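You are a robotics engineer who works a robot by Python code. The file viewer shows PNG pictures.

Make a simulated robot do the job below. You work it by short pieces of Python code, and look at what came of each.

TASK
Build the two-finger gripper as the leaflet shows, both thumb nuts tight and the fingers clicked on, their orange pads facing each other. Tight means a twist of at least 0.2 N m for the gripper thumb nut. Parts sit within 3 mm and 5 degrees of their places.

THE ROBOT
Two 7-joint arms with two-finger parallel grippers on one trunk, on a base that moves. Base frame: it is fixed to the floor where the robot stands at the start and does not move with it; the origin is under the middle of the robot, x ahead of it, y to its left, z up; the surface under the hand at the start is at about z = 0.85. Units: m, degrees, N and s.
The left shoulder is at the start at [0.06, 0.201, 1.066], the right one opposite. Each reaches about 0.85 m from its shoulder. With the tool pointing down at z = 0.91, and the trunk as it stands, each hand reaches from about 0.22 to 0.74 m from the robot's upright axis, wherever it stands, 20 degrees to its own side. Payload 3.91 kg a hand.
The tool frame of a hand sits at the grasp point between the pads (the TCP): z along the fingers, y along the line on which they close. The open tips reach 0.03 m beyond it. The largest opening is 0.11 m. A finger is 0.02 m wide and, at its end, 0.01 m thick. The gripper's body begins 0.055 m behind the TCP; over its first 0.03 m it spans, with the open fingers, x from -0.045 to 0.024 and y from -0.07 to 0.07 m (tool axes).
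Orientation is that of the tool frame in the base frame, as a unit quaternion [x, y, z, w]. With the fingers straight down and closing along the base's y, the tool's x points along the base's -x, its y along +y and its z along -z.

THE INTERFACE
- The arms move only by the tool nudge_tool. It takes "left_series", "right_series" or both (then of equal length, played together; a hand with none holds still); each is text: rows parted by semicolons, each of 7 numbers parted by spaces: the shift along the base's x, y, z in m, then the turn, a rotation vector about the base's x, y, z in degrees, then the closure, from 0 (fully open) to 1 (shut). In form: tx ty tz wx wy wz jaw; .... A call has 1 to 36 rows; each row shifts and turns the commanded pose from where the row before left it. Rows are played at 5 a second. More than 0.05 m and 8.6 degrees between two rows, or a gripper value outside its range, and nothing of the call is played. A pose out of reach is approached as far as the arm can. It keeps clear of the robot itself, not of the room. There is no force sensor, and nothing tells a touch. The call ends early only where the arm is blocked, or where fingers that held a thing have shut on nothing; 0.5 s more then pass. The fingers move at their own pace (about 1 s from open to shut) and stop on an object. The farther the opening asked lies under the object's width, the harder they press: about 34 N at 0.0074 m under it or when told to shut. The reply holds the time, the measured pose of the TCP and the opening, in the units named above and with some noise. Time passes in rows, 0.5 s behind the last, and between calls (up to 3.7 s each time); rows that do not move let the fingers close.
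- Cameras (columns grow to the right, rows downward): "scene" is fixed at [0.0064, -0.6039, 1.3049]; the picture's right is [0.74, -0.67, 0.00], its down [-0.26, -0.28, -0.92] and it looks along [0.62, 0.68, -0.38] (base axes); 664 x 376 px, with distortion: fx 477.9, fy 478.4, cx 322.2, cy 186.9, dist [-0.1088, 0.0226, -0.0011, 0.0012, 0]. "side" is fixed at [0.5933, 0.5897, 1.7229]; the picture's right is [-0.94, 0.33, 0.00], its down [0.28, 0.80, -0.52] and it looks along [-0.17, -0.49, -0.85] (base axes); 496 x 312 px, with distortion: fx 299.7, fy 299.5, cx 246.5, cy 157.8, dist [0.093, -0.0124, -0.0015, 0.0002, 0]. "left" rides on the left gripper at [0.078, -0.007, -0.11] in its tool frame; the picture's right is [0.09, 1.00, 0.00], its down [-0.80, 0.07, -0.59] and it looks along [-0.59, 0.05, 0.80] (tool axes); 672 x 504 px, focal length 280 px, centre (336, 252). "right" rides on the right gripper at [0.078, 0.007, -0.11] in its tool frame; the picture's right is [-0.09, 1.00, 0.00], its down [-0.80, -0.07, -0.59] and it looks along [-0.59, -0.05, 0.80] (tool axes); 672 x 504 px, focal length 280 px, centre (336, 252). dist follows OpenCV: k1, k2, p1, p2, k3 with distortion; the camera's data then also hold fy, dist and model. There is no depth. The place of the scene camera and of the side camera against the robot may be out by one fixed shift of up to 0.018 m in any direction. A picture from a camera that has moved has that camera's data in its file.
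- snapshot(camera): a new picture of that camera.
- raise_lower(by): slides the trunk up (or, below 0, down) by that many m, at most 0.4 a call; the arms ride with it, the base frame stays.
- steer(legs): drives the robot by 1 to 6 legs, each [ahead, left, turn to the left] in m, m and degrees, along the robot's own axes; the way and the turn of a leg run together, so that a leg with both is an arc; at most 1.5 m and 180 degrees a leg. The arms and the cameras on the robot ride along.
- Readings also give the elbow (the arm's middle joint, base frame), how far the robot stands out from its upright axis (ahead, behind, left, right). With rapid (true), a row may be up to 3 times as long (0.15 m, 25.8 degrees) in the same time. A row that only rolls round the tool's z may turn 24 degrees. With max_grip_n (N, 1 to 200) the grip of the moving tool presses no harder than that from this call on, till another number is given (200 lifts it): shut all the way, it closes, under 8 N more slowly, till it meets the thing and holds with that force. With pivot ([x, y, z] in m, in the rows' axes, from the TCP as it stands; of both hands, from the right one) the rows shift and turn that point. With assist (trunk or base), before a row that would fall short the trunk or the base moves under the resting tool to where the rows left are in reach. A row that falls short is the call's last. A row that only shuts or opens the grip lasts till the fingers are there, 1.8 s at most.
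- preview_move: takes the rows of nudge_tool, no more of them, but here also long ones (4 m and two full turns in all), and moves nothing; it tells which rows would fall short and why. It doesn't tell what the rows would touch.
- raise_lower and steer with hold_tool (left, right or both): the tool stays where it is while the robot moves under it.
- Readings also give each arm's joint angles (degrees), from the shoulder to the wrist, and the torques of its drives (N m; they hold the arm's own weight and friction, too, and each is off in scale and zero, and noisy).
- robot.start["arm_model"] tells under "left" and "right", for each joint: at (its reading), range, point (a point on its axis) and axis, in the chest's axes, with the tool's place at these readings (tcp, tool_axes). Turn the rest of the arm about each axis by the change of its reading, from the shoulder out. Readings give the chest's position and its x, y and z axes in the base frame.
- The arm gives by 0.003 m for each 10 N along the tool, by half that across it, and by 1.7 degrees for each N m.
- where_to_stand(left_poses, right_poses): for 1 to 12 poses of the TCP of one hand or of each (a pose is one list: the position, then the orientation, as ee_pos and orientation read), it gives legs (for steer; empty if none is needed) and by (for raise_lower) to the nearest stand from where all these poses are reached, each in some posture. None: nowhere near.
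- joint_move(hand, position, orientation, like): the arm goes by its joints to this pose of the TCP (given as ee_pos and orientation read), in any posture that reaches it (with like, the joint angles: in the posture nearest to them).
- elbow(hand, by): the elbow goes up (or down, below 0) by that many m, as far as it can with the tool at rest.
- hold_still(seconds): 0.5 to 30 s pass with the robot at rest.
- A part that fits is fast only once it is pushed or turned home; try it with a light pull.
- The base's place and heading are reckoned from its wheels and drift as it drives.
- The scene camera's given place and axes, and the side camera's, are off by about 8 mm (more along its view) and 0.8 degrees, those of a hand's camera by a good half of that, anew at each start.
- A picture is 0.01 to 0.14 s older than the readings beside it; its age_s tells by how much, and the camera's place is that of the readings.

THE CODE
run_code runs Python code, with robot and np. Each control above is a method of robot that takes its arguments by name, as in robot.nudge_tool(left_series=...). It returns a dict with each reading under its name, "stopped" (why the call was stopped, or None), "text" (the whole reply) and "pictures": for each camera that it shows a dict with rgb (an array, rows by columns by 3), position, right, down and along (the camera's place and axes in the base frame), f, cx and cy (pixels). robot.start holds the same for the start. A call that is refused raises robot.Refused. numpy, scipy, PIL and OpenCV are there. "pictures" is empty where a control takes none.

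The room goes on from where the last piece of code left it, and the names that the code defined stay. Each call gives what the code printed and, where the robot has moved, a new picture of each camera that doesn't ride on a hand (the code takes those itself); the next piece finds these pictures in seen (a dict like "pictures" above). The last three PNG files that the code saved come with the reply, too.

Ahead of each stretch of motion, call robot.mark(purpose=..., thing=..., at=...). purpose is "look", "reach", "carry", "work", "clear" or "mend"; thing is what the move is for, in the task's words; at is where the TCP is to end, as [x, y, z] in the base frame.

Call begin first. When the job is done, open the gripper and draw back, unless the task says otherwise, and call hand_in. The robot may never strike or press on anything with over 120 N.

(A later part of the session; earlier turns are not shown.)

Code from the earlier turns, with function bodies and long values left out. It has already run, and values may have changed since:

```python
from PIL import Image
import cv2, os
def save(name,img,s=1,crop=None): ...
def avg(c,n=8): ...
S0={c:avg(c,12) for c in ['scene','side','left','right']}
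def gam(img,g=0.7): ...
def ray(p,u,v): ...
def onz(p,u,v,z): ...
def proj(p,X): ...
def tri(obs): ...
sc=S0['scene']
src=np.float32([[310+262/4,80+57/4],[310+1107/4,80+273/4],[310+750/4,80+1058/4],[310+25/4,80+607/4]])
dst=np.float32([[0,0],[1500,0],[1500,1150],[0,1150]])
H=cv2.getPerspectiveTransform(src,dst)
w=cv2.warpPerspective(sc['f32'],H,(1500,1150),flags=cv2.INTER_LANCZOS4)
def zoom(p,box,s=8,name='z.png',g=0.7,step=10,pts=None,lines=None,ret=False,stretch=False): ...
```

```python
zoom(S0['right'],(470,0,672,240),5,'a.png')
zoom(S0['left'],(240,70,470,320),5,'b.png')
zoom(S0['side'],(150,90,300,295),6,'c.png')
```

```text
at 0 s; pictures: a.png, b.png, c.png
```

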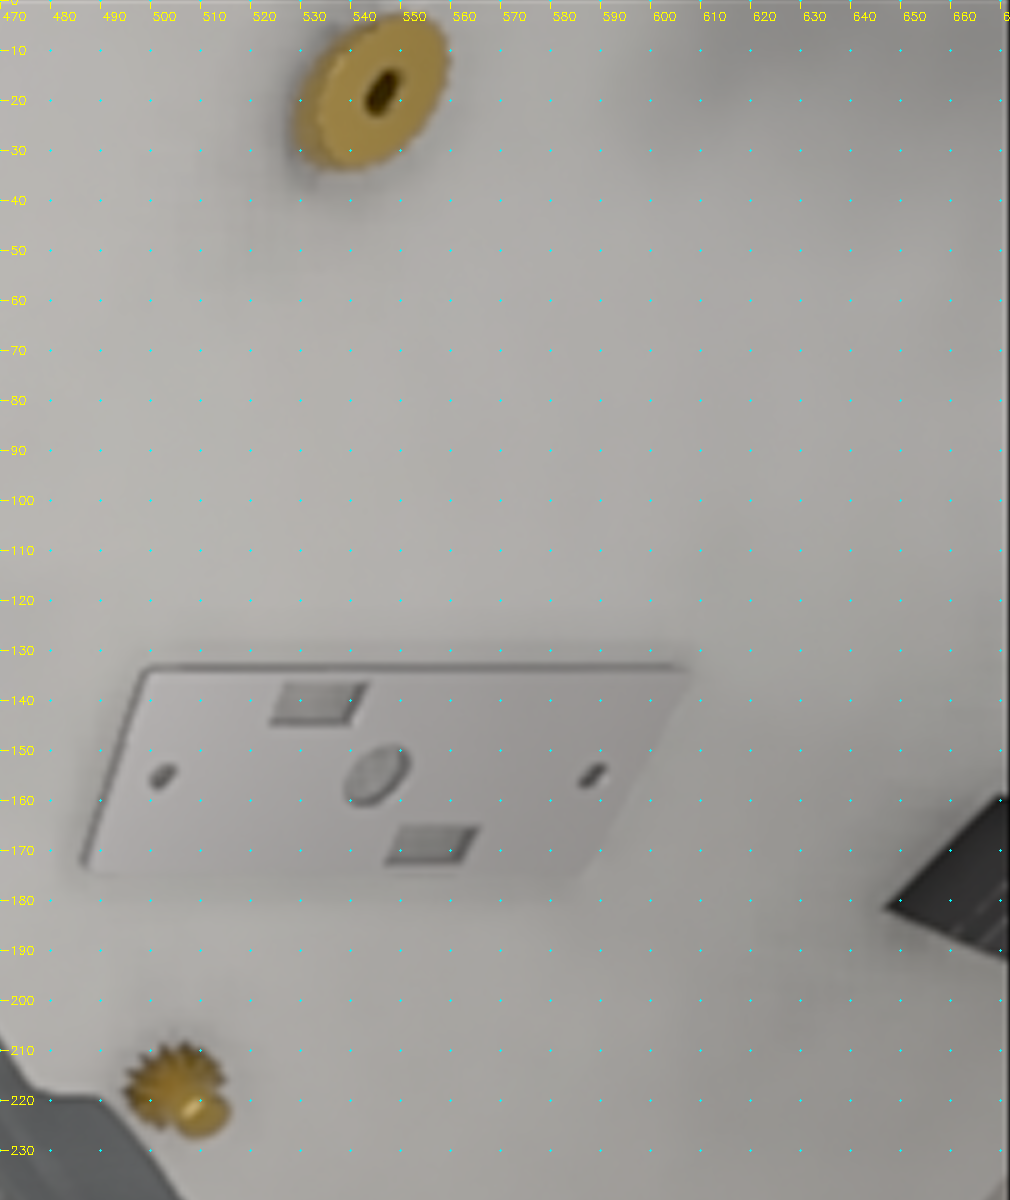

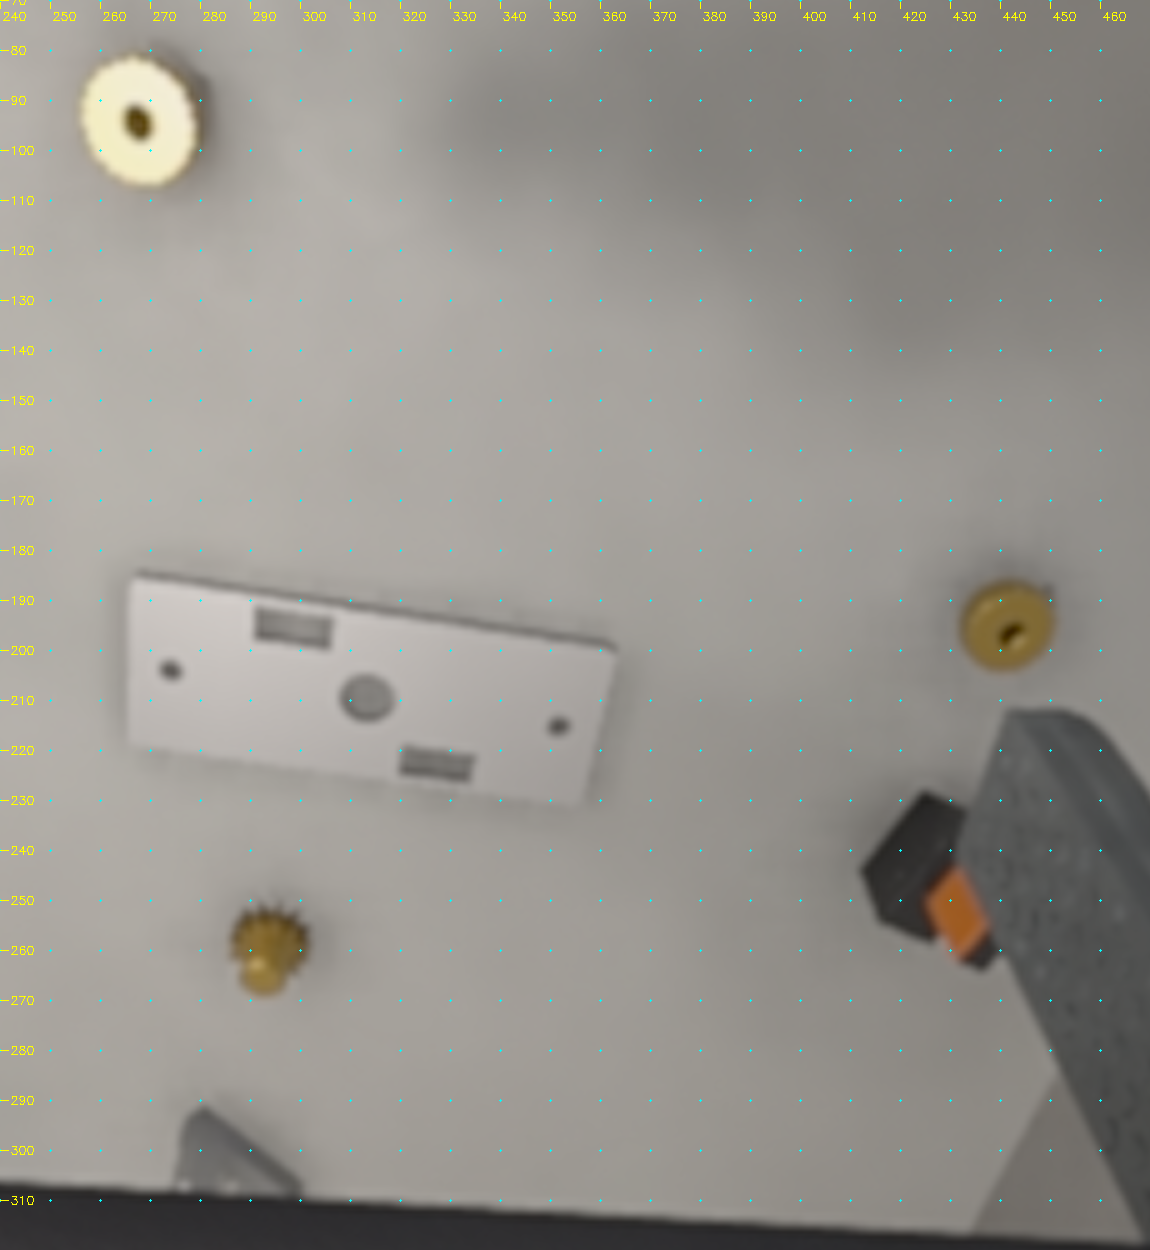

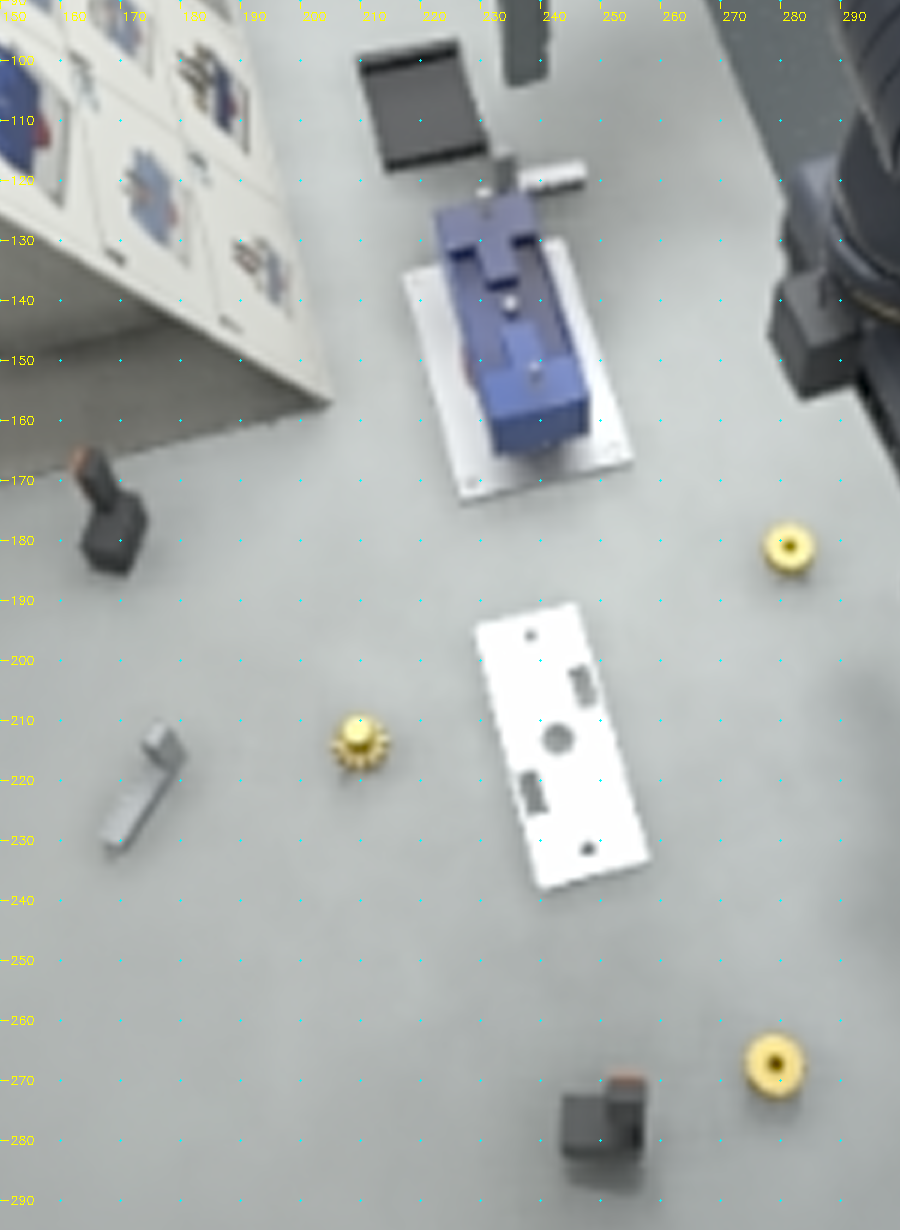

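```python
zoom(S0['scene'],(160,145,325,245),8,'a.png')
zoom(S0['right'],(180,55,310,175),8,'b.png')
zoom(S0['left'],(0,75,70,185),9,'c.png')
```

```text
at 0 s; pictures: a.png, b.png, c.png
```

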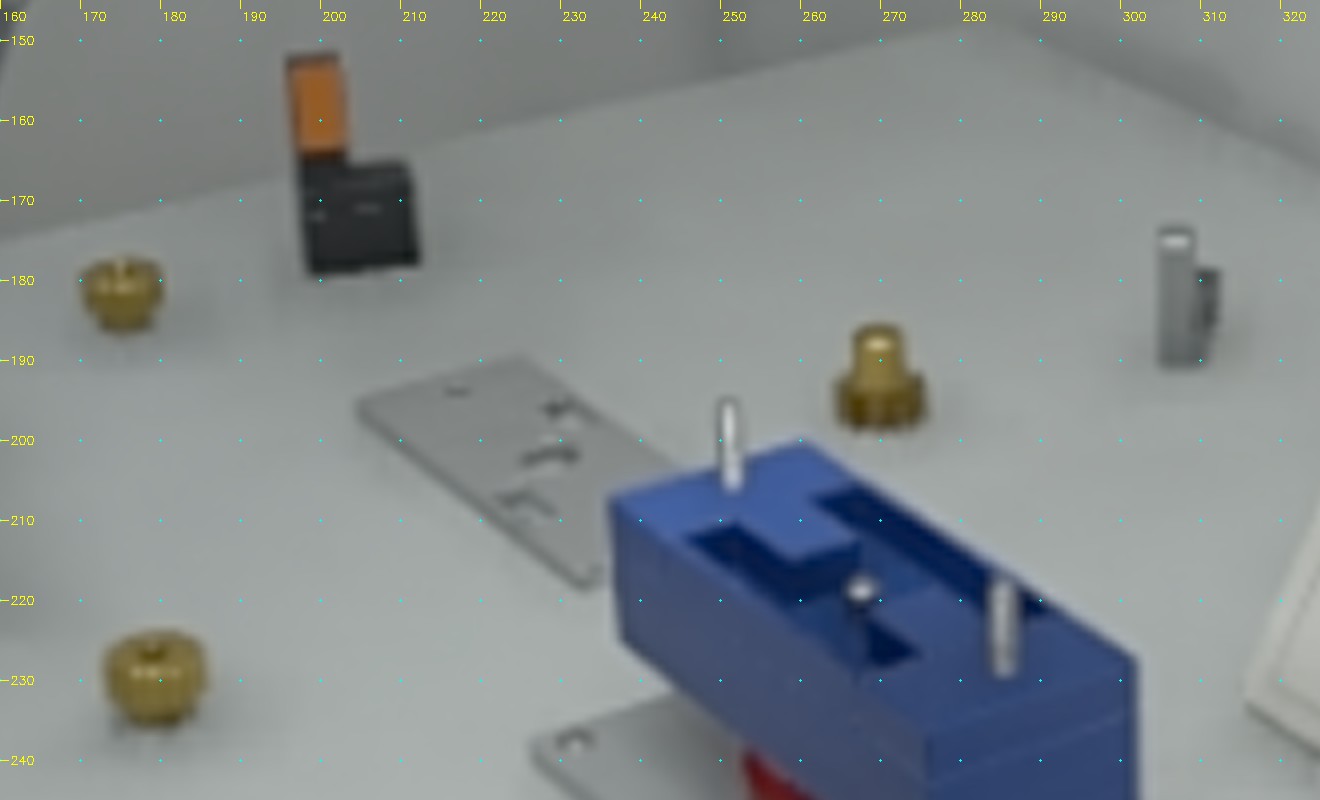

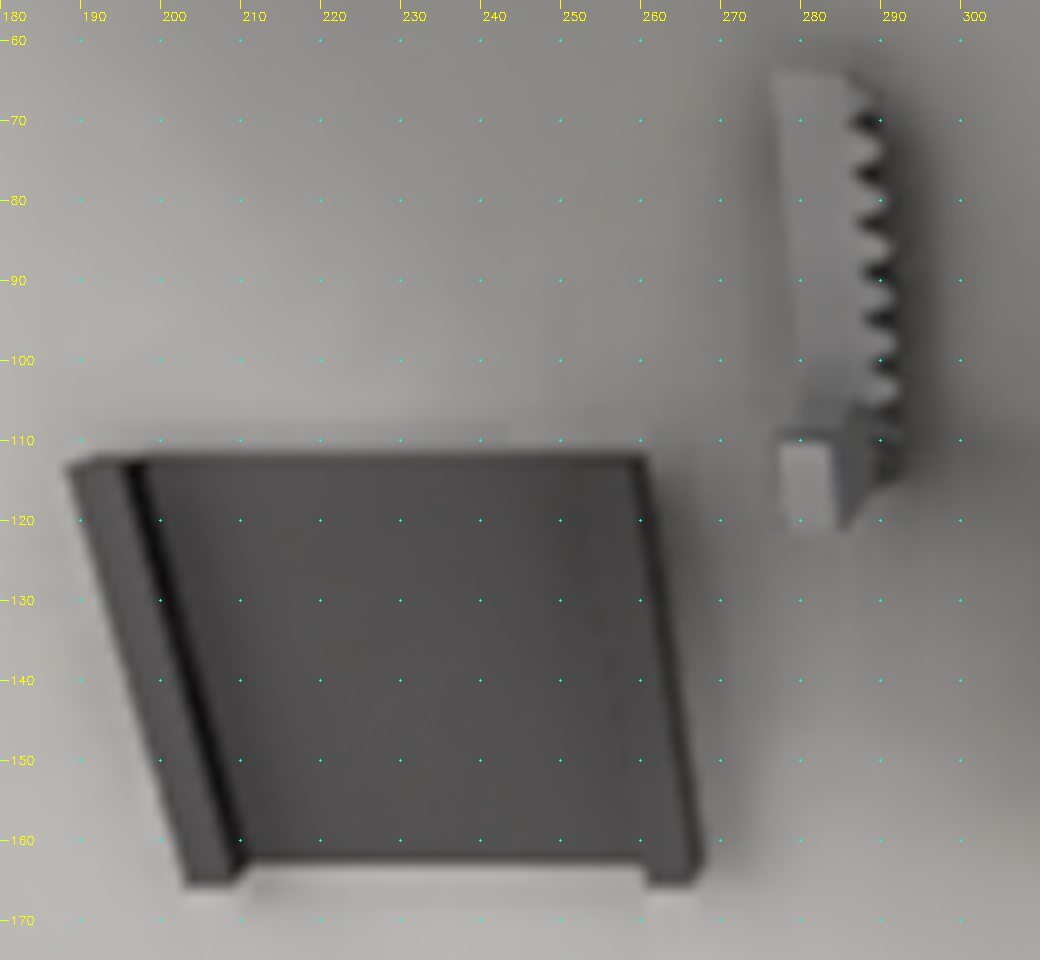

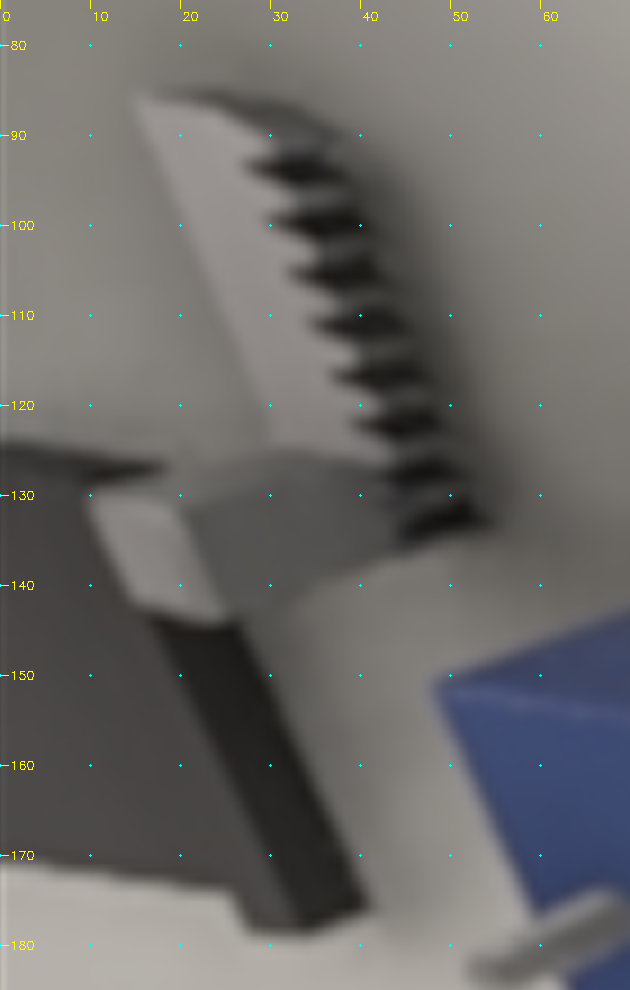

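```python
from scipy.optimize import least_squares
from scipy.spatial.transform import Rotation as Rot
O={
'pl_nr':dict(right=(322.5,89.0),left=(74.3,116.2),scene=(268.7,274.2),side=(243.7,130)),
'pl_nl':dict(right=(452.8,88.6),left=(207.7,137.8),scene=(226,237.5),side=(255.5,166.5)),
'pl_fr':dict(scene=(315.3,256.3),side=(217,135.3)),
'sc_nr':dict(right=(329.3,96.7),left=(83.9,125.3),scene=(270.2,270.0)),
'sc_nl':dict(right=(444.8,96.3),left=(200.7,144.0),scene=(231.8,237.3)),
'b_nr':dict(right=(327.9,118.7),left=(48.3,150.6),scene=(276.2,236.7),side=(238.5,122)),
'b_nl':dict(right=(459.5,119.0),left=(182.5,171.2),scene=(236,207.3),side=(248.3,156.3)),
'b_fl':dict(right=(448.0,168.7),left=(188.4,211.9),scene=(260.3,200),side=(231,159.7)),
'b_fr':dict(right=(328.7,168.7),left=(67.3,195.3),scene=(302,227.3),side=(222.3,124.8)),
'pin':dict(right=(390.2,144.6),left=(124.3,182.7),scene=(267.6,218.3),side=(235,140.3)),
'st_r':dict(right=(338.9,151.3),left=(55,182.7),scene=(285.3,217.7)),
'st_l':dict(right=(448.2,151.2),left=(165.7,199.3),scene=(251,195.2)),
'c_nr':dict(right=(499.7,134.3),left=(266,185.3),side=(246,190.5),scene=(233,217.3)),
'c_nl':dict(right=(608.5,134.3),left=(363.3,200),side=(258.3,233),scene=(204.3,195)),
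'c_fr':dict(right=(487,174.5),left=(265.3,218.7),side=(228.8,193.8)),
'c_fl':dict(right=(586,175),left=(356.3,231.5),side=(240,238),scene=(225,189.3)),
'c_hr':dict(right=(502.6,155.3),left=(274.2,204),side=(238.3,195.9)),
'c_hl':dict(right=(588.5,155.1),left=(351.7,215.2),side=(247.9,231.3),scene=(217.2,193.9)),
'c_hc':dict(right=(545.3,155.2),left=(313.3,209.6),side=(243,213),scene=(229,202.3)),
'nutA':dict(right=(546.5,18.3),left=(267.5,94.5),side=(281.5,180.9),scene=(179,226.5)),
'nutB':dict(left=(442.3,197),side=(279.2,267.2),scene=(175.2,178.7)),
'pinion':dict(right=(510.5,223),left=(292.7,265),side=(209.7,211.8),scene=(269.7,186.7)),
'rackA_post':dict(right=(281,115.7),left=(17.3,137),scene=(295.7,265.3)),
'rackB_post':dict(side=(176.2,213),scene=(307,174.3)),
}
cams=['right','left','scene','side']
def adj(p,d):
    q=dict(p); R=Rot.from_rotvec(d[3:6]).as_matrix()
    q['position']=np.array(p['position'])+d[:3]
    for k in('right','down','along'): q[k]=R@np.array(p[k])
    return q
names=list(O)
X0=np.array([tri([(S0[c],*uv) for c,uv in O[n].items()])[0] for n in names])
def res(x):
    D=x[:24].reshape(4,6);X=x[24:].reshape(-1,3);r=[]
    C={c:adj(S0[c],D[i]) for i,c in enumerate(cams)}
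    for n,Xi in zip(names,X):
        for c,uv in O[n].items(): r+=list((proj(C[c],Xi)-uv)/0.4)
    for i,c in enumerate(cams):
        sp,sr=(0.003,0.3) if i<2 else (0.012,0.6)
        r+=list(D[i,:3]/sp)+list(D[i,3:]/np.radians(sr))
    g=lambda ns:np.array([X[names.index(n),2] for n in ns])
    for ns in(['b_nr','b_nl','b_fl','b_fr'],['c_nr','c_nl','c_fr','c_fl','c_hr','c_hl','c_hc'],['nutA','nutB'],['rackA_post','rackB_post'],['pl_nr','pl_nl','pl_fr']):
        z=g(ns); r+=list((z-z.mean())/0.0002)
    return np.array(r)
sol=least_squares(res,np.r_[np.zeros(24),X0.ravel()],loss='soft_l1',x_scale=0.001)
D=sol.x[:24].reshape(4,6);X=sol.x[24:].reshape(-1,3)
for c,d in zip(cams,D): print(c,d[:3],np.degrees(d[3:]))
C0={c:adj(S0[c],D[i]) for i,c in enumerate(cams)}
PT=dict(zip(names,X))
for n in names: print(n,PT[n],{c:np.round(proj(C0[c],PT[n])-uv,1).tolist() for c,uv in O[n].items()})
```

```text
right [-0.007  -0.0019  0.0068] [-0.1115  0.1     0.2822]
left [ 0.0025  0.0014 -0.0086] [ 0.4093  0.1365 -0.1922]
scene [0.0057 0.0076 0.0026] [-0.4184  0.1938  0.3921]
side [ 0.0109 -0.0011 -0.0011] [-0.091  -0.2036  0.1268]
pl_nr [ 0.4012 -0.0296  0.8574] {'right': [-0.3, -0.2], 'left': [0.3, 0.1], 'scene': [0.0, -0.0], 'side': [0.0, -0.2]}
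pl_nl [0.4141 0.1275 0.8573] {'right': [0.3, -0.2], 'left': [-0.3, 0.4], 'scene': [0.1, 0.2], 'side': [0.0, 0.1]}
pl_fr [ 0.4985 -0.0382  0.8573] {'scene': [0.0, -0.0], 'side': [0.0, -0.0]}
sc_nr [ 0.4103 -0.0219  0.8583] {'right': [-0.0, 0.1], 'left': [0.0, -0.3], 'scene': [0.1, -0.1]}
sc_nl [0.4215 0.1183 0.8592] {'right': [0.1, 0.0], 'left': [-0.0, -0.0], 'scene': [0.1, 0.0]}
b_nr [ 0.4235 -0.0233  0.9192] {'right': [0.1, 0.4], 'left': [-0.2, -0.2], 'scene': [-0.6, -0.2], 'side': [-0.6, -0.1]}
b_nl [0.4355 0.1176 0.9193] {'right': [0.1, 0.2], 'left': [-0.1, -0.1], 'scene': [-0.0, -0.1], 'side': [0.2, -0.1]}
b_fl [0.489  0.1129 0.9194] {'right': [-0.3, -0.3], 'left': [0.4, 0.3], 'scene': [0.3, 0.2], 'side': [0.9, 0.1]}
b_fr [ 0.4774 -0.0279  0.9193] {'right': [-0.0, -0.2], 'left': [0.0, 0.1], 'scene': [0.1, 0.1], 'side': [-0.0, 0.3]}
pin [0.4564 0.0445 0.9169] {'right': [-0.1, -0.1], 'left': [0.0, -0.0], 'scene': [0.1, -0.1], 'side': [-0.0, 0.2]}
st_r [ 0.452  -0.0137  0.9405] {'right': [0.1, -0.1], 'left': [-0.1, 0.5], 'scene': [-0.2, 0.4]}
st_l [0.4613 0.1025 0.9416] {'right': [0.1, -0.0], 'left': [-0.0, -0.0], 'scene': [0.2, 0.0]}
c_nr [0.473  0.1979 0.8561] {'right': [0.1, 0.1], 'left': [-0.2, -0.0], 'side': [-0.2, -0.3], 'scene': [-0.4, -0.3]}
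c_nl [0.4846 0.3399 0.8562] {'right': [-0.1, -0.2], 'left': [0.1, 0.1], 'side': [-0.2, 0.1], 'scene': [-0.0, -0.1]}
c_fr [0.5276 0.1936 0.8562] {'right': [-0.1, 0.1], 'left': [0.0, -0.2], 'side': [0.2, 0.5]}
c_fl [0.5398 0.3358 0.8561] {'right': [0.5, -0.2], 'left': [-0.3, -0.0], 'side': [-0.3, 0.0], 'scene': [0.5, -0.0]}
c_hr [0.5014 0.2086 0.8562] {'right': [-0.1, 0.1], 'left': [0.2, -0.1], 'side': [0.1, -0.0]}
c_hl [0.5109 0.3257 0.8562] {'right': [-0.2, 0.0], 'left': [0.1, -0.1], 'side': [0.1, 0.2], 'scene': [-0.1, -0.2]}
c_hc [0.5062 0.2669 0.8562] {'right': [-0.2, 0.1], 'left': [0.1, -0.1], 'side': [-0.0, -0.0], 'scene': [-0.3, -0.1]}
nutA [0.3566 0.2097 0.8687] {'right': [0.1, -0.0], 'left': [-0.0, 0.1], 'side': [-0.0, -0.3], 'scene': [-0.1, 0.1]}
nutB [0.4651 0.4492 0.8687] {'left': [-0.0, 0.1], 'side': [0.0, 0.0], 'scene': [-0.1, 0.2]}
pinion [0.6002 0.2373 0.876 ] {'right': [0.2, 0.2], 'left': [-0.0, -0.1], 'side': [0.1, -0.2], 'scene': [0.1, 0.4]}
rackA_post [ 0.421  -0.0788  0.8902] {'right': [-0.0, 0.2], 'left': [0.0, -0.3], 'scene': [0.0, -0.1]}
rackB_post [0.6931 0.2142 0.8902] {'side': [-0.0, -0.0], 'scene': [-0.0, -0.0]}
at 0 s; pictures: none, as the robot has not moved
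```

```python
for i in range(4):
    p=robot.snapshot(camera='left')['pictures']['left']; print(p['position'],p['right'],p['along'],p['age_s'])
print(robot.start['pictures'].keys())
def multi(ims,name):
    h=max(i.shape[0] for i in ims)
    Image.fromarray(np.hstack([np.pad(i,((0,h-i.shape[0]),(0,4),(0,0))) for i in ims])).save(name)
multi([zoom(S0['left'],(150,185,245,310),7,ret=True),zoom(S0['left'],(420,200,515,325),7,ret=True)],'a.png')
multi([zoom(S0['right'],(175,195,270,310),7,ret=True),zoom(S0['right'],(430,185,525,300),7,ret=True)],'b.png')
```

```text
[0.303  0.2807 1.2433] [-0.0865  0.9962 -0.0014] [ 0.5917  0.0503 -0.8046] 0.024
[0.303  0.2807 1.2433] [-0.0865  0.9962 -0.0014] [ 0.5917  0.0503 -0.8046] 0.024
[0.303  0.2807 1.2433] [-0.0865  0.9962 -0.0014] [ 0.5917  0.0503 -0.8046] 0.024
[0.303  0.2807 1.2433] [-0.0865  0.9962 -0.0014] [ 0.5917  0.0503 -0.8046] 0.024
dict_keys(['scene', 'right', 'left', 'side'])
at 0 s; pictures: a.png, b.png
```

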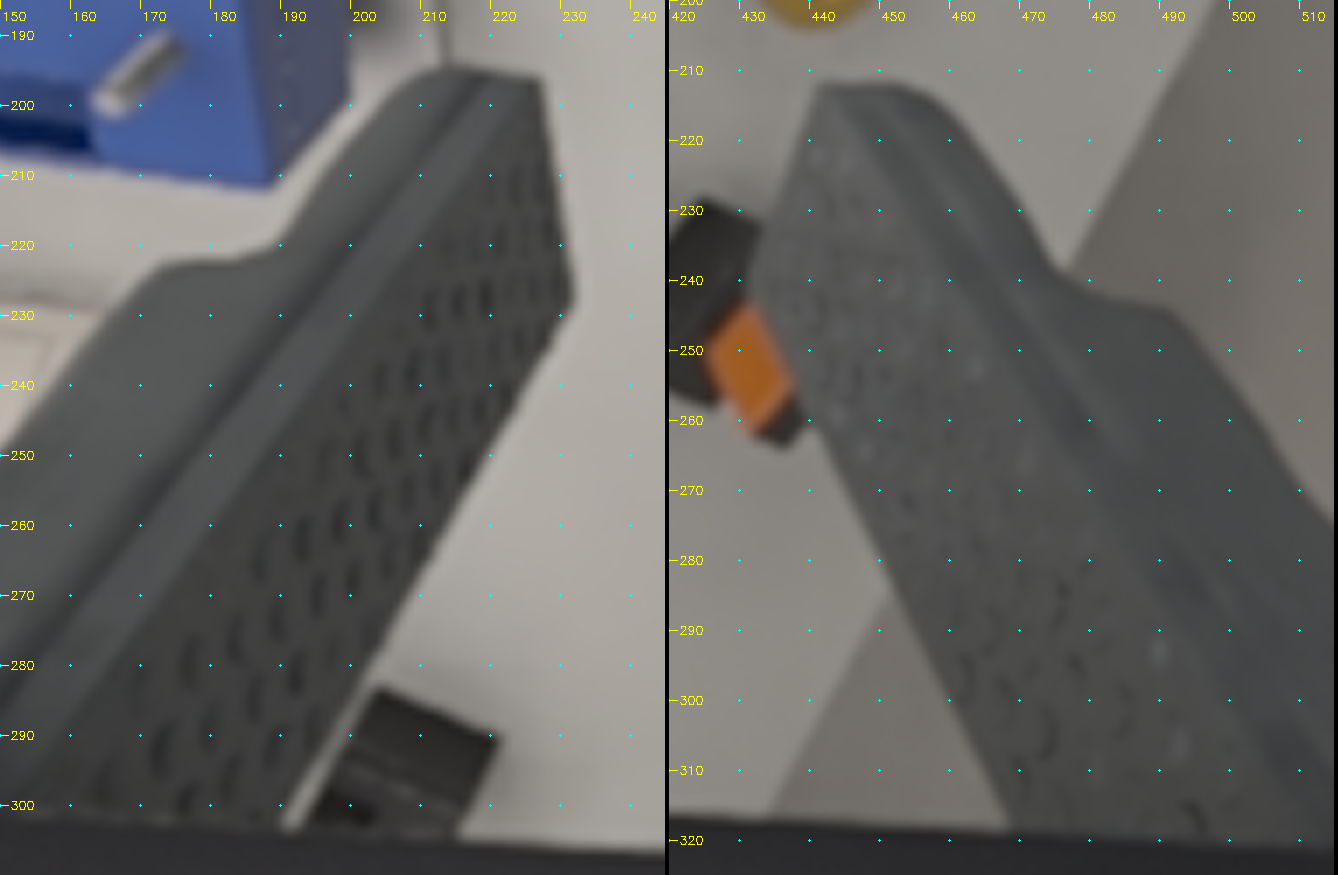

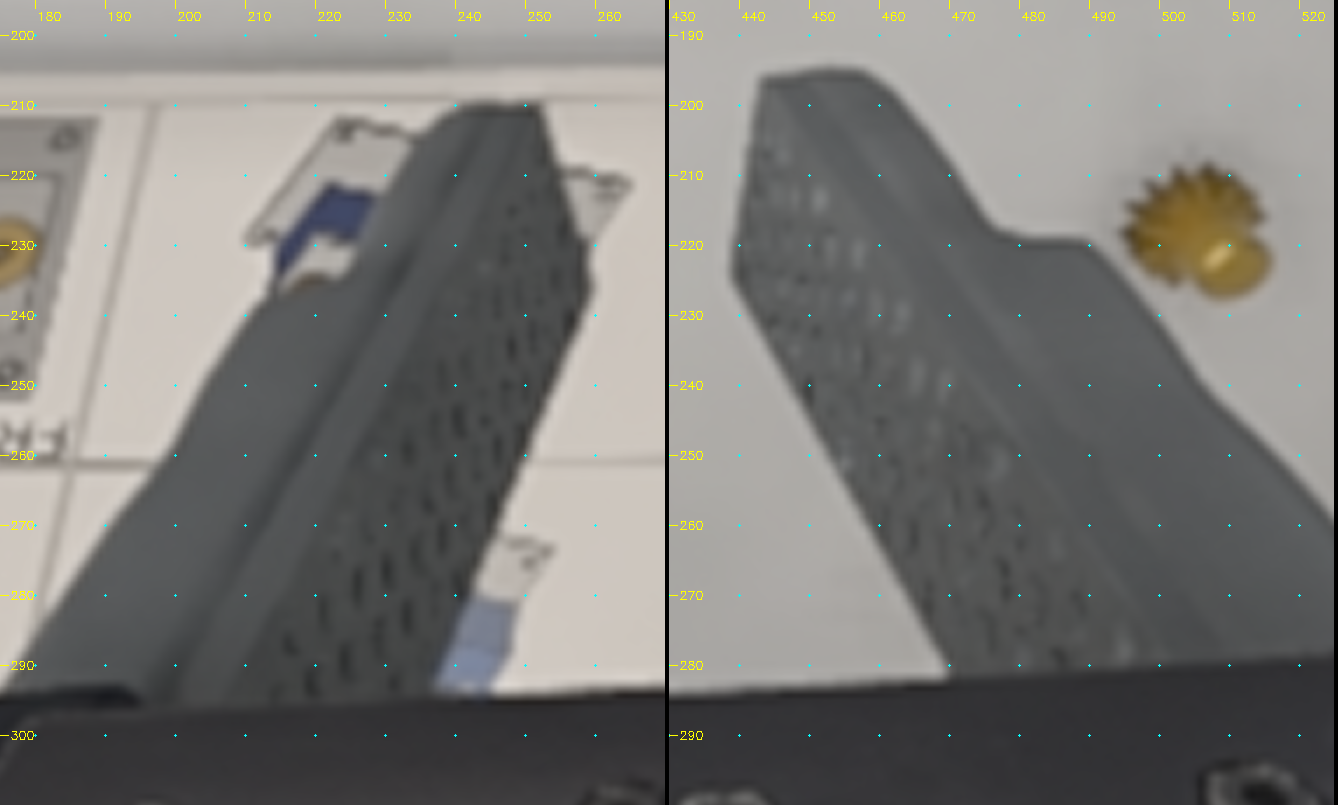

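```python
L=S0['left'];R_=S0['right']
def zz(p,u,v,h=16,s=10,**k): return zoom(p,(u-h,v-h,u+h,v+h),s,ret=True,step=5,**k)
r1=np.hstack([zz(L,129,330,g=.5),zz(L,228,334,g=.5),zz(L,455,346,g=.5),zz(L,543,350,g=.5)])
r2=np.hstack([zz(R_,194,316,g=.5),zz(R_,263,312,g=.5),zz(R_,438,304,g=.5),zz(R_,515,300,g=.5)])
Image.fromarray(np.vstack([r1,r2])).save('a.png')
zoom(S0['scene'],(200,0,340,150),7,'b.png')
zoom(S0['side'],(195,10,345,200),6,'c.png')
```

```text
at 0 s; pictures: a.png, b.png, c.png
```

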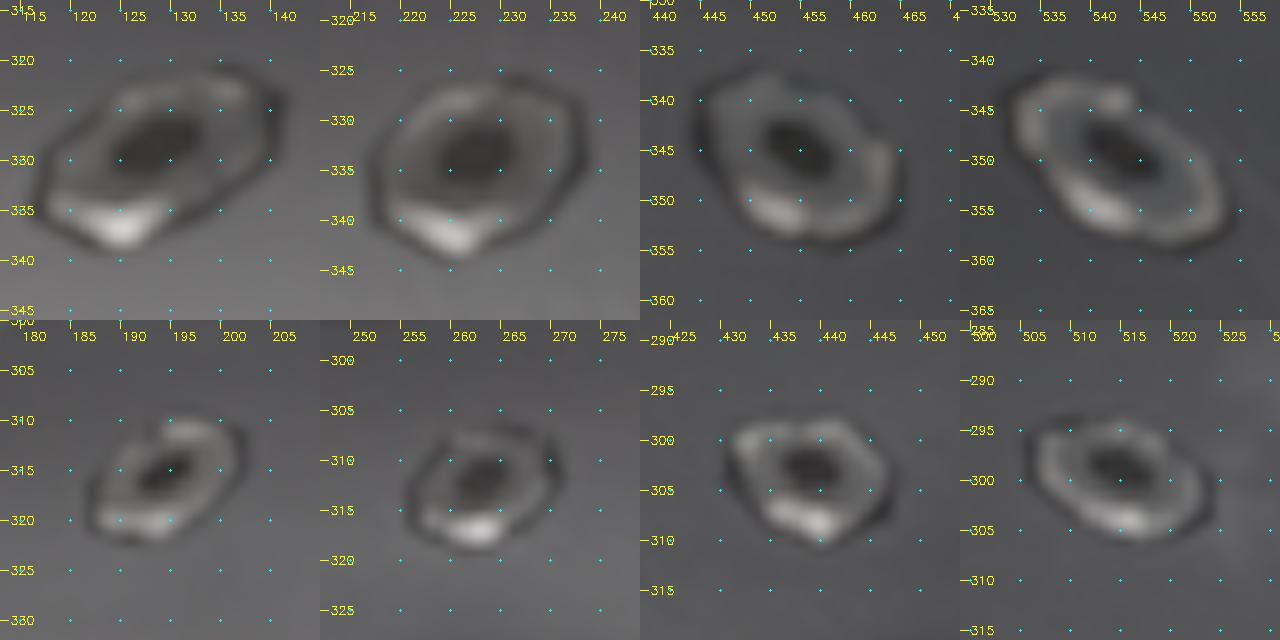

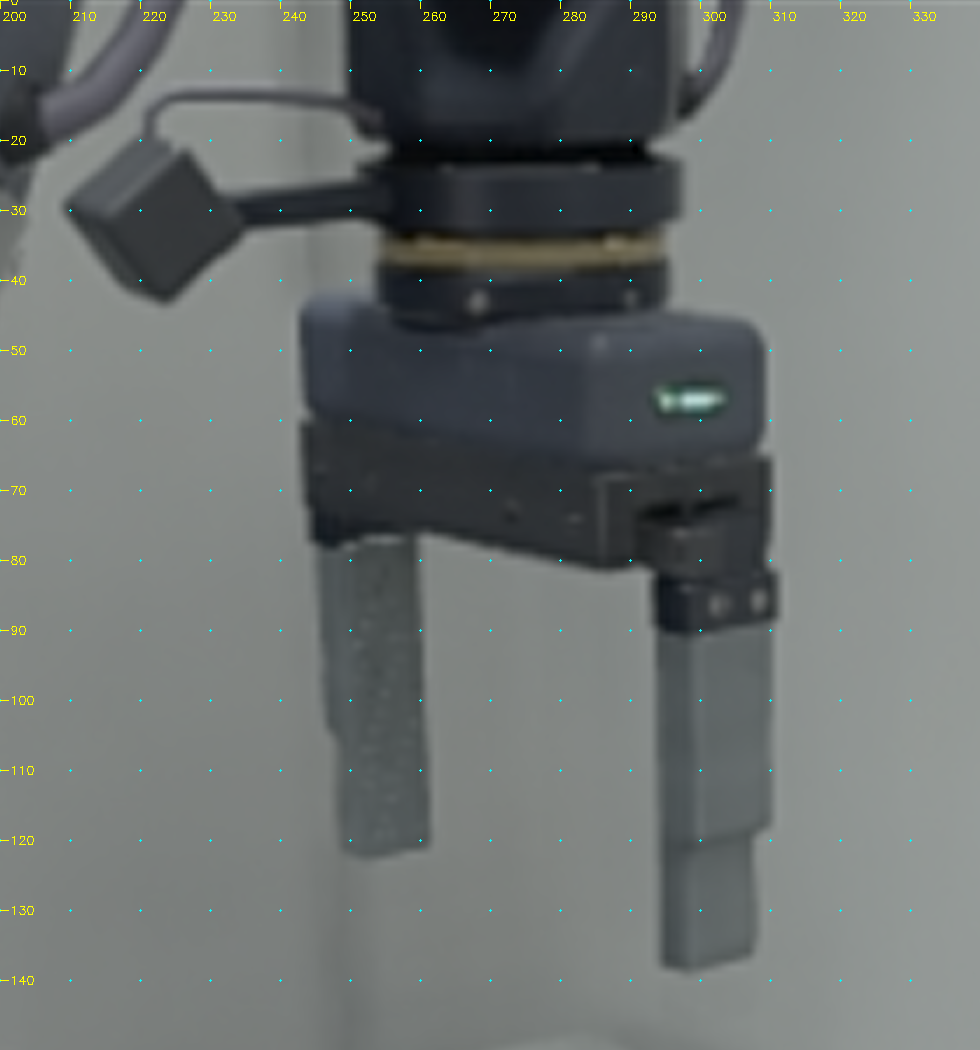

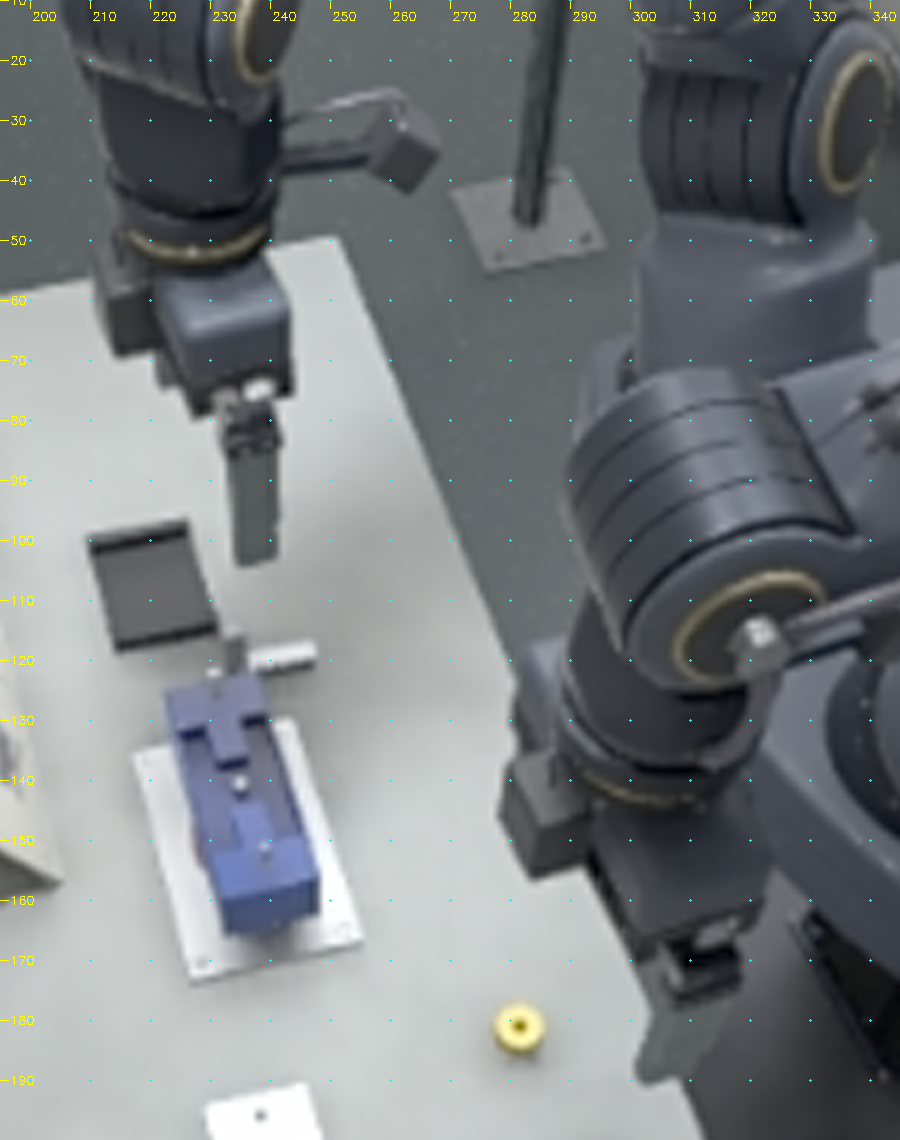

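```python
def nominal(hand):
    a=np.radians(-5 if hand=='left' else 5); t=np.radians(36.43)
    Rz=Rot.from_rotvec([0,0,a]).as_matrix()
    Rm=Rz@np.array([[0,1,0],[-np.cos(t),0,-np.sin(t)],[-np.sin(t),0,np.cos(t)]]).T  # columns right, down, along
    return Rm, Rz@np.array([0.078,0,-0.11])
def tool_from_pic(p,hand):
    Rm,tm=nominal(hand); Rc=np.array([p['right'],p['down'],p['along']]).T
    Rt=Rot.from_matrix(Rc@Rm.T).as_matrix(); return Rt,np.array(p['position'])-Rt@tm
def mkcam(p,hand,Rt,tt,m):
    Rm,tm=nominal(hand); Rm=Rot.from_rotvec(m[3:6]).as_matrix()@Rm; tm=tm+m[:3]
    q=dict(p); Rc=Rt@Rm; q['right'],q['down'],q['along']=Rc.T; q['position']=tt+Rt@tm; q['Rt']=Rt;q['tt']=tt
    return q
VIEWS={}
def addview(name,hand,p,rd):
    R1,t1=tool_from_pic(p,hand); R2=Rot.from_quat(rd[hand+'_orientation']); t2=np.array(rd[hand+'_ee_pos'])
    Rm=Rot.concatenate([Rot.from_matrix(R1),R2]).mean().as_matrix()
    VIEWS[name]=dict(hand=hand,p=p,R=Rm,t=(t1+t2)/2,rd={k:v for k,v in rd.items() if k!='pictures'})
    print(name,'pic',t1,'read',t2,'dR',np.degrees((Rot.from_matrix(R1)*R2.inv()).as_rotvec()))
addview('right','right',S0['right'],robot.start); addview('left','left',S0['left'],robot.start)
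G=dict(left=dict(tips=[(227.3,196.0),(232.5,228.3),(440.9,211.8),(431.2,240.5)],scr=[(128.8,328.7),(227.7,333.2),(455,345),(543.2,349.1)],edge=[(192.3,303),(469,318.3)]),
       right=dict(tips=[(252.2,209.8),(259.8,236.3),(442.9,195.8),(438.6,225.0)],scr=[(194.6,315.2),(263.4,311.6),(439.2,302.7),(515.1,298.9)],edge=[(237.3,294),(470,282)]))
PLANES=[['b_nr','b_nl','b_fl','b_fr'],['c_nr','c_nl','c_fr','c_fl','c_hr','c_hl','c_hc'],['nutA','nutB'],['rackA_post','rackB_post'],['pl_nr','pl_nl','pl_fr']]
def BA(verbose=True):
    global MOUNT,PT,CAM,GP,FIX
    names=list(O); vs=list(VIEWS); nv=len(vs)
    X0=np.array([PT[n] if n in PT else tri([(CAM[c] if c in CAM else mkcam(VIEWS[c]['p'],VIEWS[c]['hand'],VIEWS[c]['R'],VIEWS[c]['t'],MOUNT[VIEWS[c]['hand']]),*uv) for c,uv in O[n].items()])[0] for n in names])
    g0=np.array([0.01,0.03,0.024,-0.06,0.05,0.028])
    def unpack(x):
        M=dict(left=x[:6],right=x[6:12]); F=dict(scene=x[12:18],side=x[18:24]); g=x[24:30]; V=x[30:30+6*nv].reshape(-1,6); X=x[30+6*nv:].reshape(-1,3)
        C={c:adj(S0[c],F[c]) for c in F}
        for v,d in zip(vs,V):
            w=VIEWS[v]; C[v]=mkcam(w['p'],w['hand'],Rot.from_rotvec(d[3:]).as_matrix()@w['R'],w['t']+d[:3],M[w['hand']])
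        return M,F,g,V,X,C
    idx={c:([i for i,n in enumerate(names) if c in O[n]],np.array([O[n][c] for n in names if c in O[n]])) for c in vs+['scene','side']}
    def gres(M,g):
        r=[]
        for h in M:
            c=mkcam(S0[h],h,np.eye(3),np.zeros(3),M[h])
            T=np.array([[g[0],-.055,g[1]],[-g[0],-.055,g[1]],[g[0],.055,g[1]],[-g[0],.055,g[1]]])
            r+=list(((proj(c,T)-G[h]['tips'])/0.5).ravel())
            Sx=np.array([[g[2],y,g[3]] for y in(-g[4],-g[5],g[5],g[4])])
            r+=list(((proj(c,Sx)-G[h]['scr'])/0.4).ravel())
            for y,e in zip((-.055,.055),G[h]['edge']):
                a,b=proj(c,np.array([[-g[0],y,g[1]],[-g[0],y,-0.02]])); n=(b-a)/np.linalg.norm(b-a); w=np.array(e)-a
                r.append((n[0]*w[1]-n[1]*w[0])/1.5)
        return r
    def res(x):
        M,F,g,V,X,C=unpack(x); r=[]
        for c,(ii,uv) in idx.items():
            if ii: r+=list(((proj(C[c],X[ii])-uv)/0.4).ravel())
        for h in M: r+=list(M[h][:3]/0.006)+list(M[h][3:]/np.radians(0.5))
        for c in F: r+=list(F[c][:3]/0.015)+list(F[c][3:]/np.radians(0.7))
        r+=list((V[:,:3]/0.0004).ravel())+list((V[:,3:]/np.radians(0.1)).ravel())
        r+=[(g[0]-0.01)/0.001,(g[1]-0.03)/0.001]
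        r+=gres(M,g)
        for ns in PLANES:
            z=np.array([X[names.index(n),2] for n in ns]); r+=list((z-z.mean())/0.0002)
        return np.array(r)
    sol=least_squares(res,np.r_[np.zeros(24),g0,np.zeros(6*nv),X0.ravel()],loss='soft_l1',f_scale=2,x_scale=0.001)
    MOUNT,FIX,GP,V,X,CAM=unpack(sol.x); PT=dict(zip(names,X))
    cov=np.linalg.inv(sol.jac.T@sol.jac); sd=np.sqrt(np.diag(cov))
    for i,h in enumerate(MOUNT): print(h,MOUNT[h][:3]*1000,np.degrees(MOUNT[h][3:]),'sd',np.round(sd[6*i:6*i+3]*1000,2),np.round(np.degrees(sd[6*i+3:6*i+6]),2))
    for h in FIX: print(h,FIX[h][:3]*1000,np.degrees(FIX[h][3:]))
    print('g',GP*1000,'cost',sol.cost); 
    if verbose:
        print('gres',np.round(gres(MOUNT,GP),1))
        for v,d in zip(vs,V): print(v,np.round(d[:3]*1000,2),np.round(np.degrees(d[3:]),2))
        for n in names: print(n,PT[n],{c:np.round(proj(CAM[c],PT[n])-uv,1).tolist() for c,uv in O[n].items() if np.abs(proj(CAM[c],PT[n])-uv).max()>0.6})
BA()
```

```text
right pic [ 0.4459 -0.0134  1.1296] read [ 0.4452 -0.0126  1.1295] dR [-0.0974 -0.1196 -0.1343]
left pic [0.3807 0.2873 1.1333] read [0.3821 0.2871 1.1325] dR [-0.1945 -0.1223 -0.0348]
left [-3.3812  0.8955  9.5693] [-0.1377  0.1451  0.268 ] sd [0.5  0.23 1.06] [0.07 0.22 0.09]
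right [ 5.0155 -5.4901 -6.5907] [ 0.3731  0.0115 -0.2969] sd [0.58 0.18 1.07] [0.07 0.22 0.09]
scene [ 4.6222 -2.065   2.9501] [-0.4785  0.1806  0.4361]
side [13.2146  0.6076  0.8578] [-0.1711 -0.2613  0.1953]
g [  9.4088  29.9698  24.2923 -63.3252  44.3365  24.3424] cost 28.683191448311973
gres [ 0.3 -0.2  0.  -0.9  0.5 -0.2 -0.5  1.8 -0.1 -0.1  0.2  0.8  0.2 -0.6
 -0.2 -0.  -1.3 -0.1  0.1 -0.1  0.4  0.5  0.   0.6 -0.3 -0.6 -0.1  0.1
  0.   0.3  0.2 -0.1 -0.1 -0.4 -0.5  0.2]
right [-0.1  -0.01  0.04] [ 0.03  0.02 -0.03]
left [ 0.09  0.01 -0.04] [0.02 0.   0.05]
pl_nr [ 0.4034 -0.0345  0.8531] {}
pl_nl [0.4162 0.1243 0.853 ] {}
pl_fr [ 0.5016 -0.0429  0.8531] {}
sc_nr [ 0.4126 -0.0267  0.8542] {}
sc_nl [0.4238 0.115  0.8548] {}
b_nr [ 0.4259 -0.0279  0.9155] {'side': [-0.6, -0.1]}
b_nl [0.4378 0.1144 0.9156] {}
b_fl [0.4919 0.1097 0.9157] {'side': [0.9, 0.1]}
b_fr [ 0.4804 -0.0325  0.9156] {}
pin [0.459  0.0406 0.9132] {}
st_r [ 0.4546 -0.0181  0.937 ] {}
st_l [0.464  0.0993 0.938 ] {}
c_nr [0.4757 0.1952 0.8516] {}
c_nl [0.4871 0.3383 0.8517] {}
c_fr [0.5307 0.1909 0.8517] {}
c_fl [0.5427 0.3342 0.8517] {}
c_hr [0.5043 0.2061 0.8517] {}
c_hl [0.5136 0.3241 0.8517] {}
c_hc [0.509  0.2648 0.8517] {}
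nutA [0.3581 0.2071 0.8643] {}
nutB [0.4674 0.4484 0.8643] {}
pinion [0.6037 0.235  0.8719] {}
rackA_post [ 0.4234 -0.0841  0.8864] {}
rackB_post [0.6975 0.2117 0.8864] {}
at 0 s; pictures: none, as the robot has not moved
```

```python
cR,cL,cS,cD=CAM['right'],CAM['left'],CAM['scene'],CAM['side']
print('leaflet bl',tri([(cS,316.3,232.8),(cD,205,157),(cR,376,204.5)]))
print('leaflet tl',tri([(cS,375.5,94.2),(cD,123,20)]))
print('leaflet tl2',tri([(cS,375.5,94.2),(cD,135,118)]))
print('leaflet tr',tri([(cS,586.7,148.2),(cD,123,20),(cR,25,430)]))
print('leaflet br',tri([(cS,497.5,344.5),(cR,109,207)]))
ZT=0.848
print('fingerB',onz(cD,169,181,ZT+0.012),onz(cR,403,270,ZT+0.012))
print('fingerA',onz(cD,250,278,ZT+0.027))
print('rackB end',onz(cD,168.5,230,ZT+0.012))
BC=np.mean([PT[k] for k in['b_nr','b_nl','b_fl','b_fr']],0); e=PT['b_nl']+PT['b_fl']-PT['b_nr']-PT['b_fr']; BY=-np.degrees(np.arctan2(e[0],e[1])); print(BC,BY)
def Rz(a): return Rot.from_euler('z',a,degrees=True).as_matrix()
def tob(X): return (np.asarray(X)-BC)@Rz(BY)*1000
def frb(x): return BC+np.asarray(x,float)@Rz(BY).T/1000
for n,uv in dict(a=(354.6,122.2),b=(431.7,121.8),c=(354,136.3),d=(377.3,136.3),e=(376.3,153.8),f=(405.7,136.2),g=(404,153.7),h=(426,153.8),i=(423.8,166.2),j=(353,166.3)).items(): print(n,tob(onz(cR,*uv,BC[2])))
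print('floor',tob(tri([(cR,403.8,134.3),(cL,140.7,175.7)])[0]),tob(tri([(cR,376,134.3),(cL,112,171.3)])[0]))
def ortho(p,c,yaw,z,w,h,s=10,g=0.7,grid=5,stretch=False):
    # top view: picture up = local +x, picture left = local +y ; w,h half sizes in mm (y, x)
    yy,xx=np.meshgrid(np.arange(w,-w,-1/s),np.arange(h,-h,-1/s))
    X=np.stack([xx,yy,0*xx],-1)@Rz(yaw).T/1000+[c[0],c[1],z]
    uv=proj(p,X).astype(np.float32)
    im=np.clip(cv2.remap(p['f32'].astype(np.float32),uv[...,0],uv[...,1],cv2.INTER_CUBIC),0,255)
    if stretch:
        lo,hi=np.percentile(im,[0.5,99.5]); im=np.clip((im-lo)/(hi-lo)*255,0,255)
    im=np.ascontiguousarray((255*(im/255)**g).astype(np.uint8))
    if grid:
        for y in range(-int(w//grid)*grid,int(w)+1,grid):
            for x in range(-int(h//grid)*grid,int(h)+1,grid):
                cv2.circle(im,(int((w-y)*s),int((h-x)*s)),2 if x==0 or y==0 else 1,(0,255,255),-1)
            if y%(2*grid)==0: cv2.putText(im,str(y),(int((w-y)*s)-8,12),0,0.4,(255,255,0),1)
        for x in range(-int(h//grid)*grid,int(h)+1,grid):
            if x%(2*grid)==0: cv2.putText(im,str(x),(2,int((h-x)*s)+4),0,0.4,(255,255,0),1)
    return im
multi([ortho(cR,(0.405,-0.082),0,ZT+0.011,20,40,12),ortho(cL,(0.405,-0.082),0,ZT+0.011,20,40,12),ortho(cR,(0.405,-0.082),0,0.8864,20,40,12)],'a.png')
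Image.fromarray(np.vstack([ortho(c,PT['c_hc'],BY,0.8517,78,32,8) for c in(cR,cL)])).save('b.png')
multi([zoom(cR,(380,250,425,295),12,ret=True,g=.5),zoom(cD,(155,160,185,190),14,ret=True),zoom(cD,(160,205,190,235),14,ret=True)],'c.png')
```

```text
leaflet bl (array([0.5666, 0.0298, 0.8494]), [0.0012500296622679106, 0.0010338623356017384, 0.0015804836971275743])
leaflet tl (array([ 0.6254, -0.1288,  1.201 ]), [0.07625357438278572, 0.07625357438278597])
leaflet tl2 (array([0.7165, 0.0205, 1.1084]), [0.000594549294356612, 0.0005945492943567769])
leaflet tr (array([ 0.6876, -0.398 ,  1.109 ]), [0.0006623010160519001, 0.0015214029034321082, 0.0020401393397991062])
leaflet br (array([ 0.5372, -0.3889,  0.8504]), [0.00011786323562421277, 0.00011786323562426075])
fingerB [0.6989 0.0854 0.86  ] [0.6957 0.0786 0.86  ]
fingerA [0.5523 0.4497 0.875 ]
rackB end [0.732  0.2441 0.86  ]
[0.459  0.0409 0.9156] -4.707575580563429
a [-24.1668 -42.2006   0.    ]
b [-24.5599  41.8104   0.    ]
c [ -9.4915 -42.3194   0.    ]
d [ -9.4962 -16.1517   0.    ]
e [  9.9104 -15.6488   0.    ]
f [-9.6088 15.6893  0.    ]
g [ 9.7767 16.5422  0.    ]
h [ 9.8766 42.1075  0.    ]
i [24.4923 42.244   0.    ]
j [ 24.689  -42.2652   0.    ]
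floor [ -8.6396  15.7771 -10.6409] [ -8.8649 -16.3904 -10.1974]
at 0 s; pictures: a.png, b.png, c.png
```

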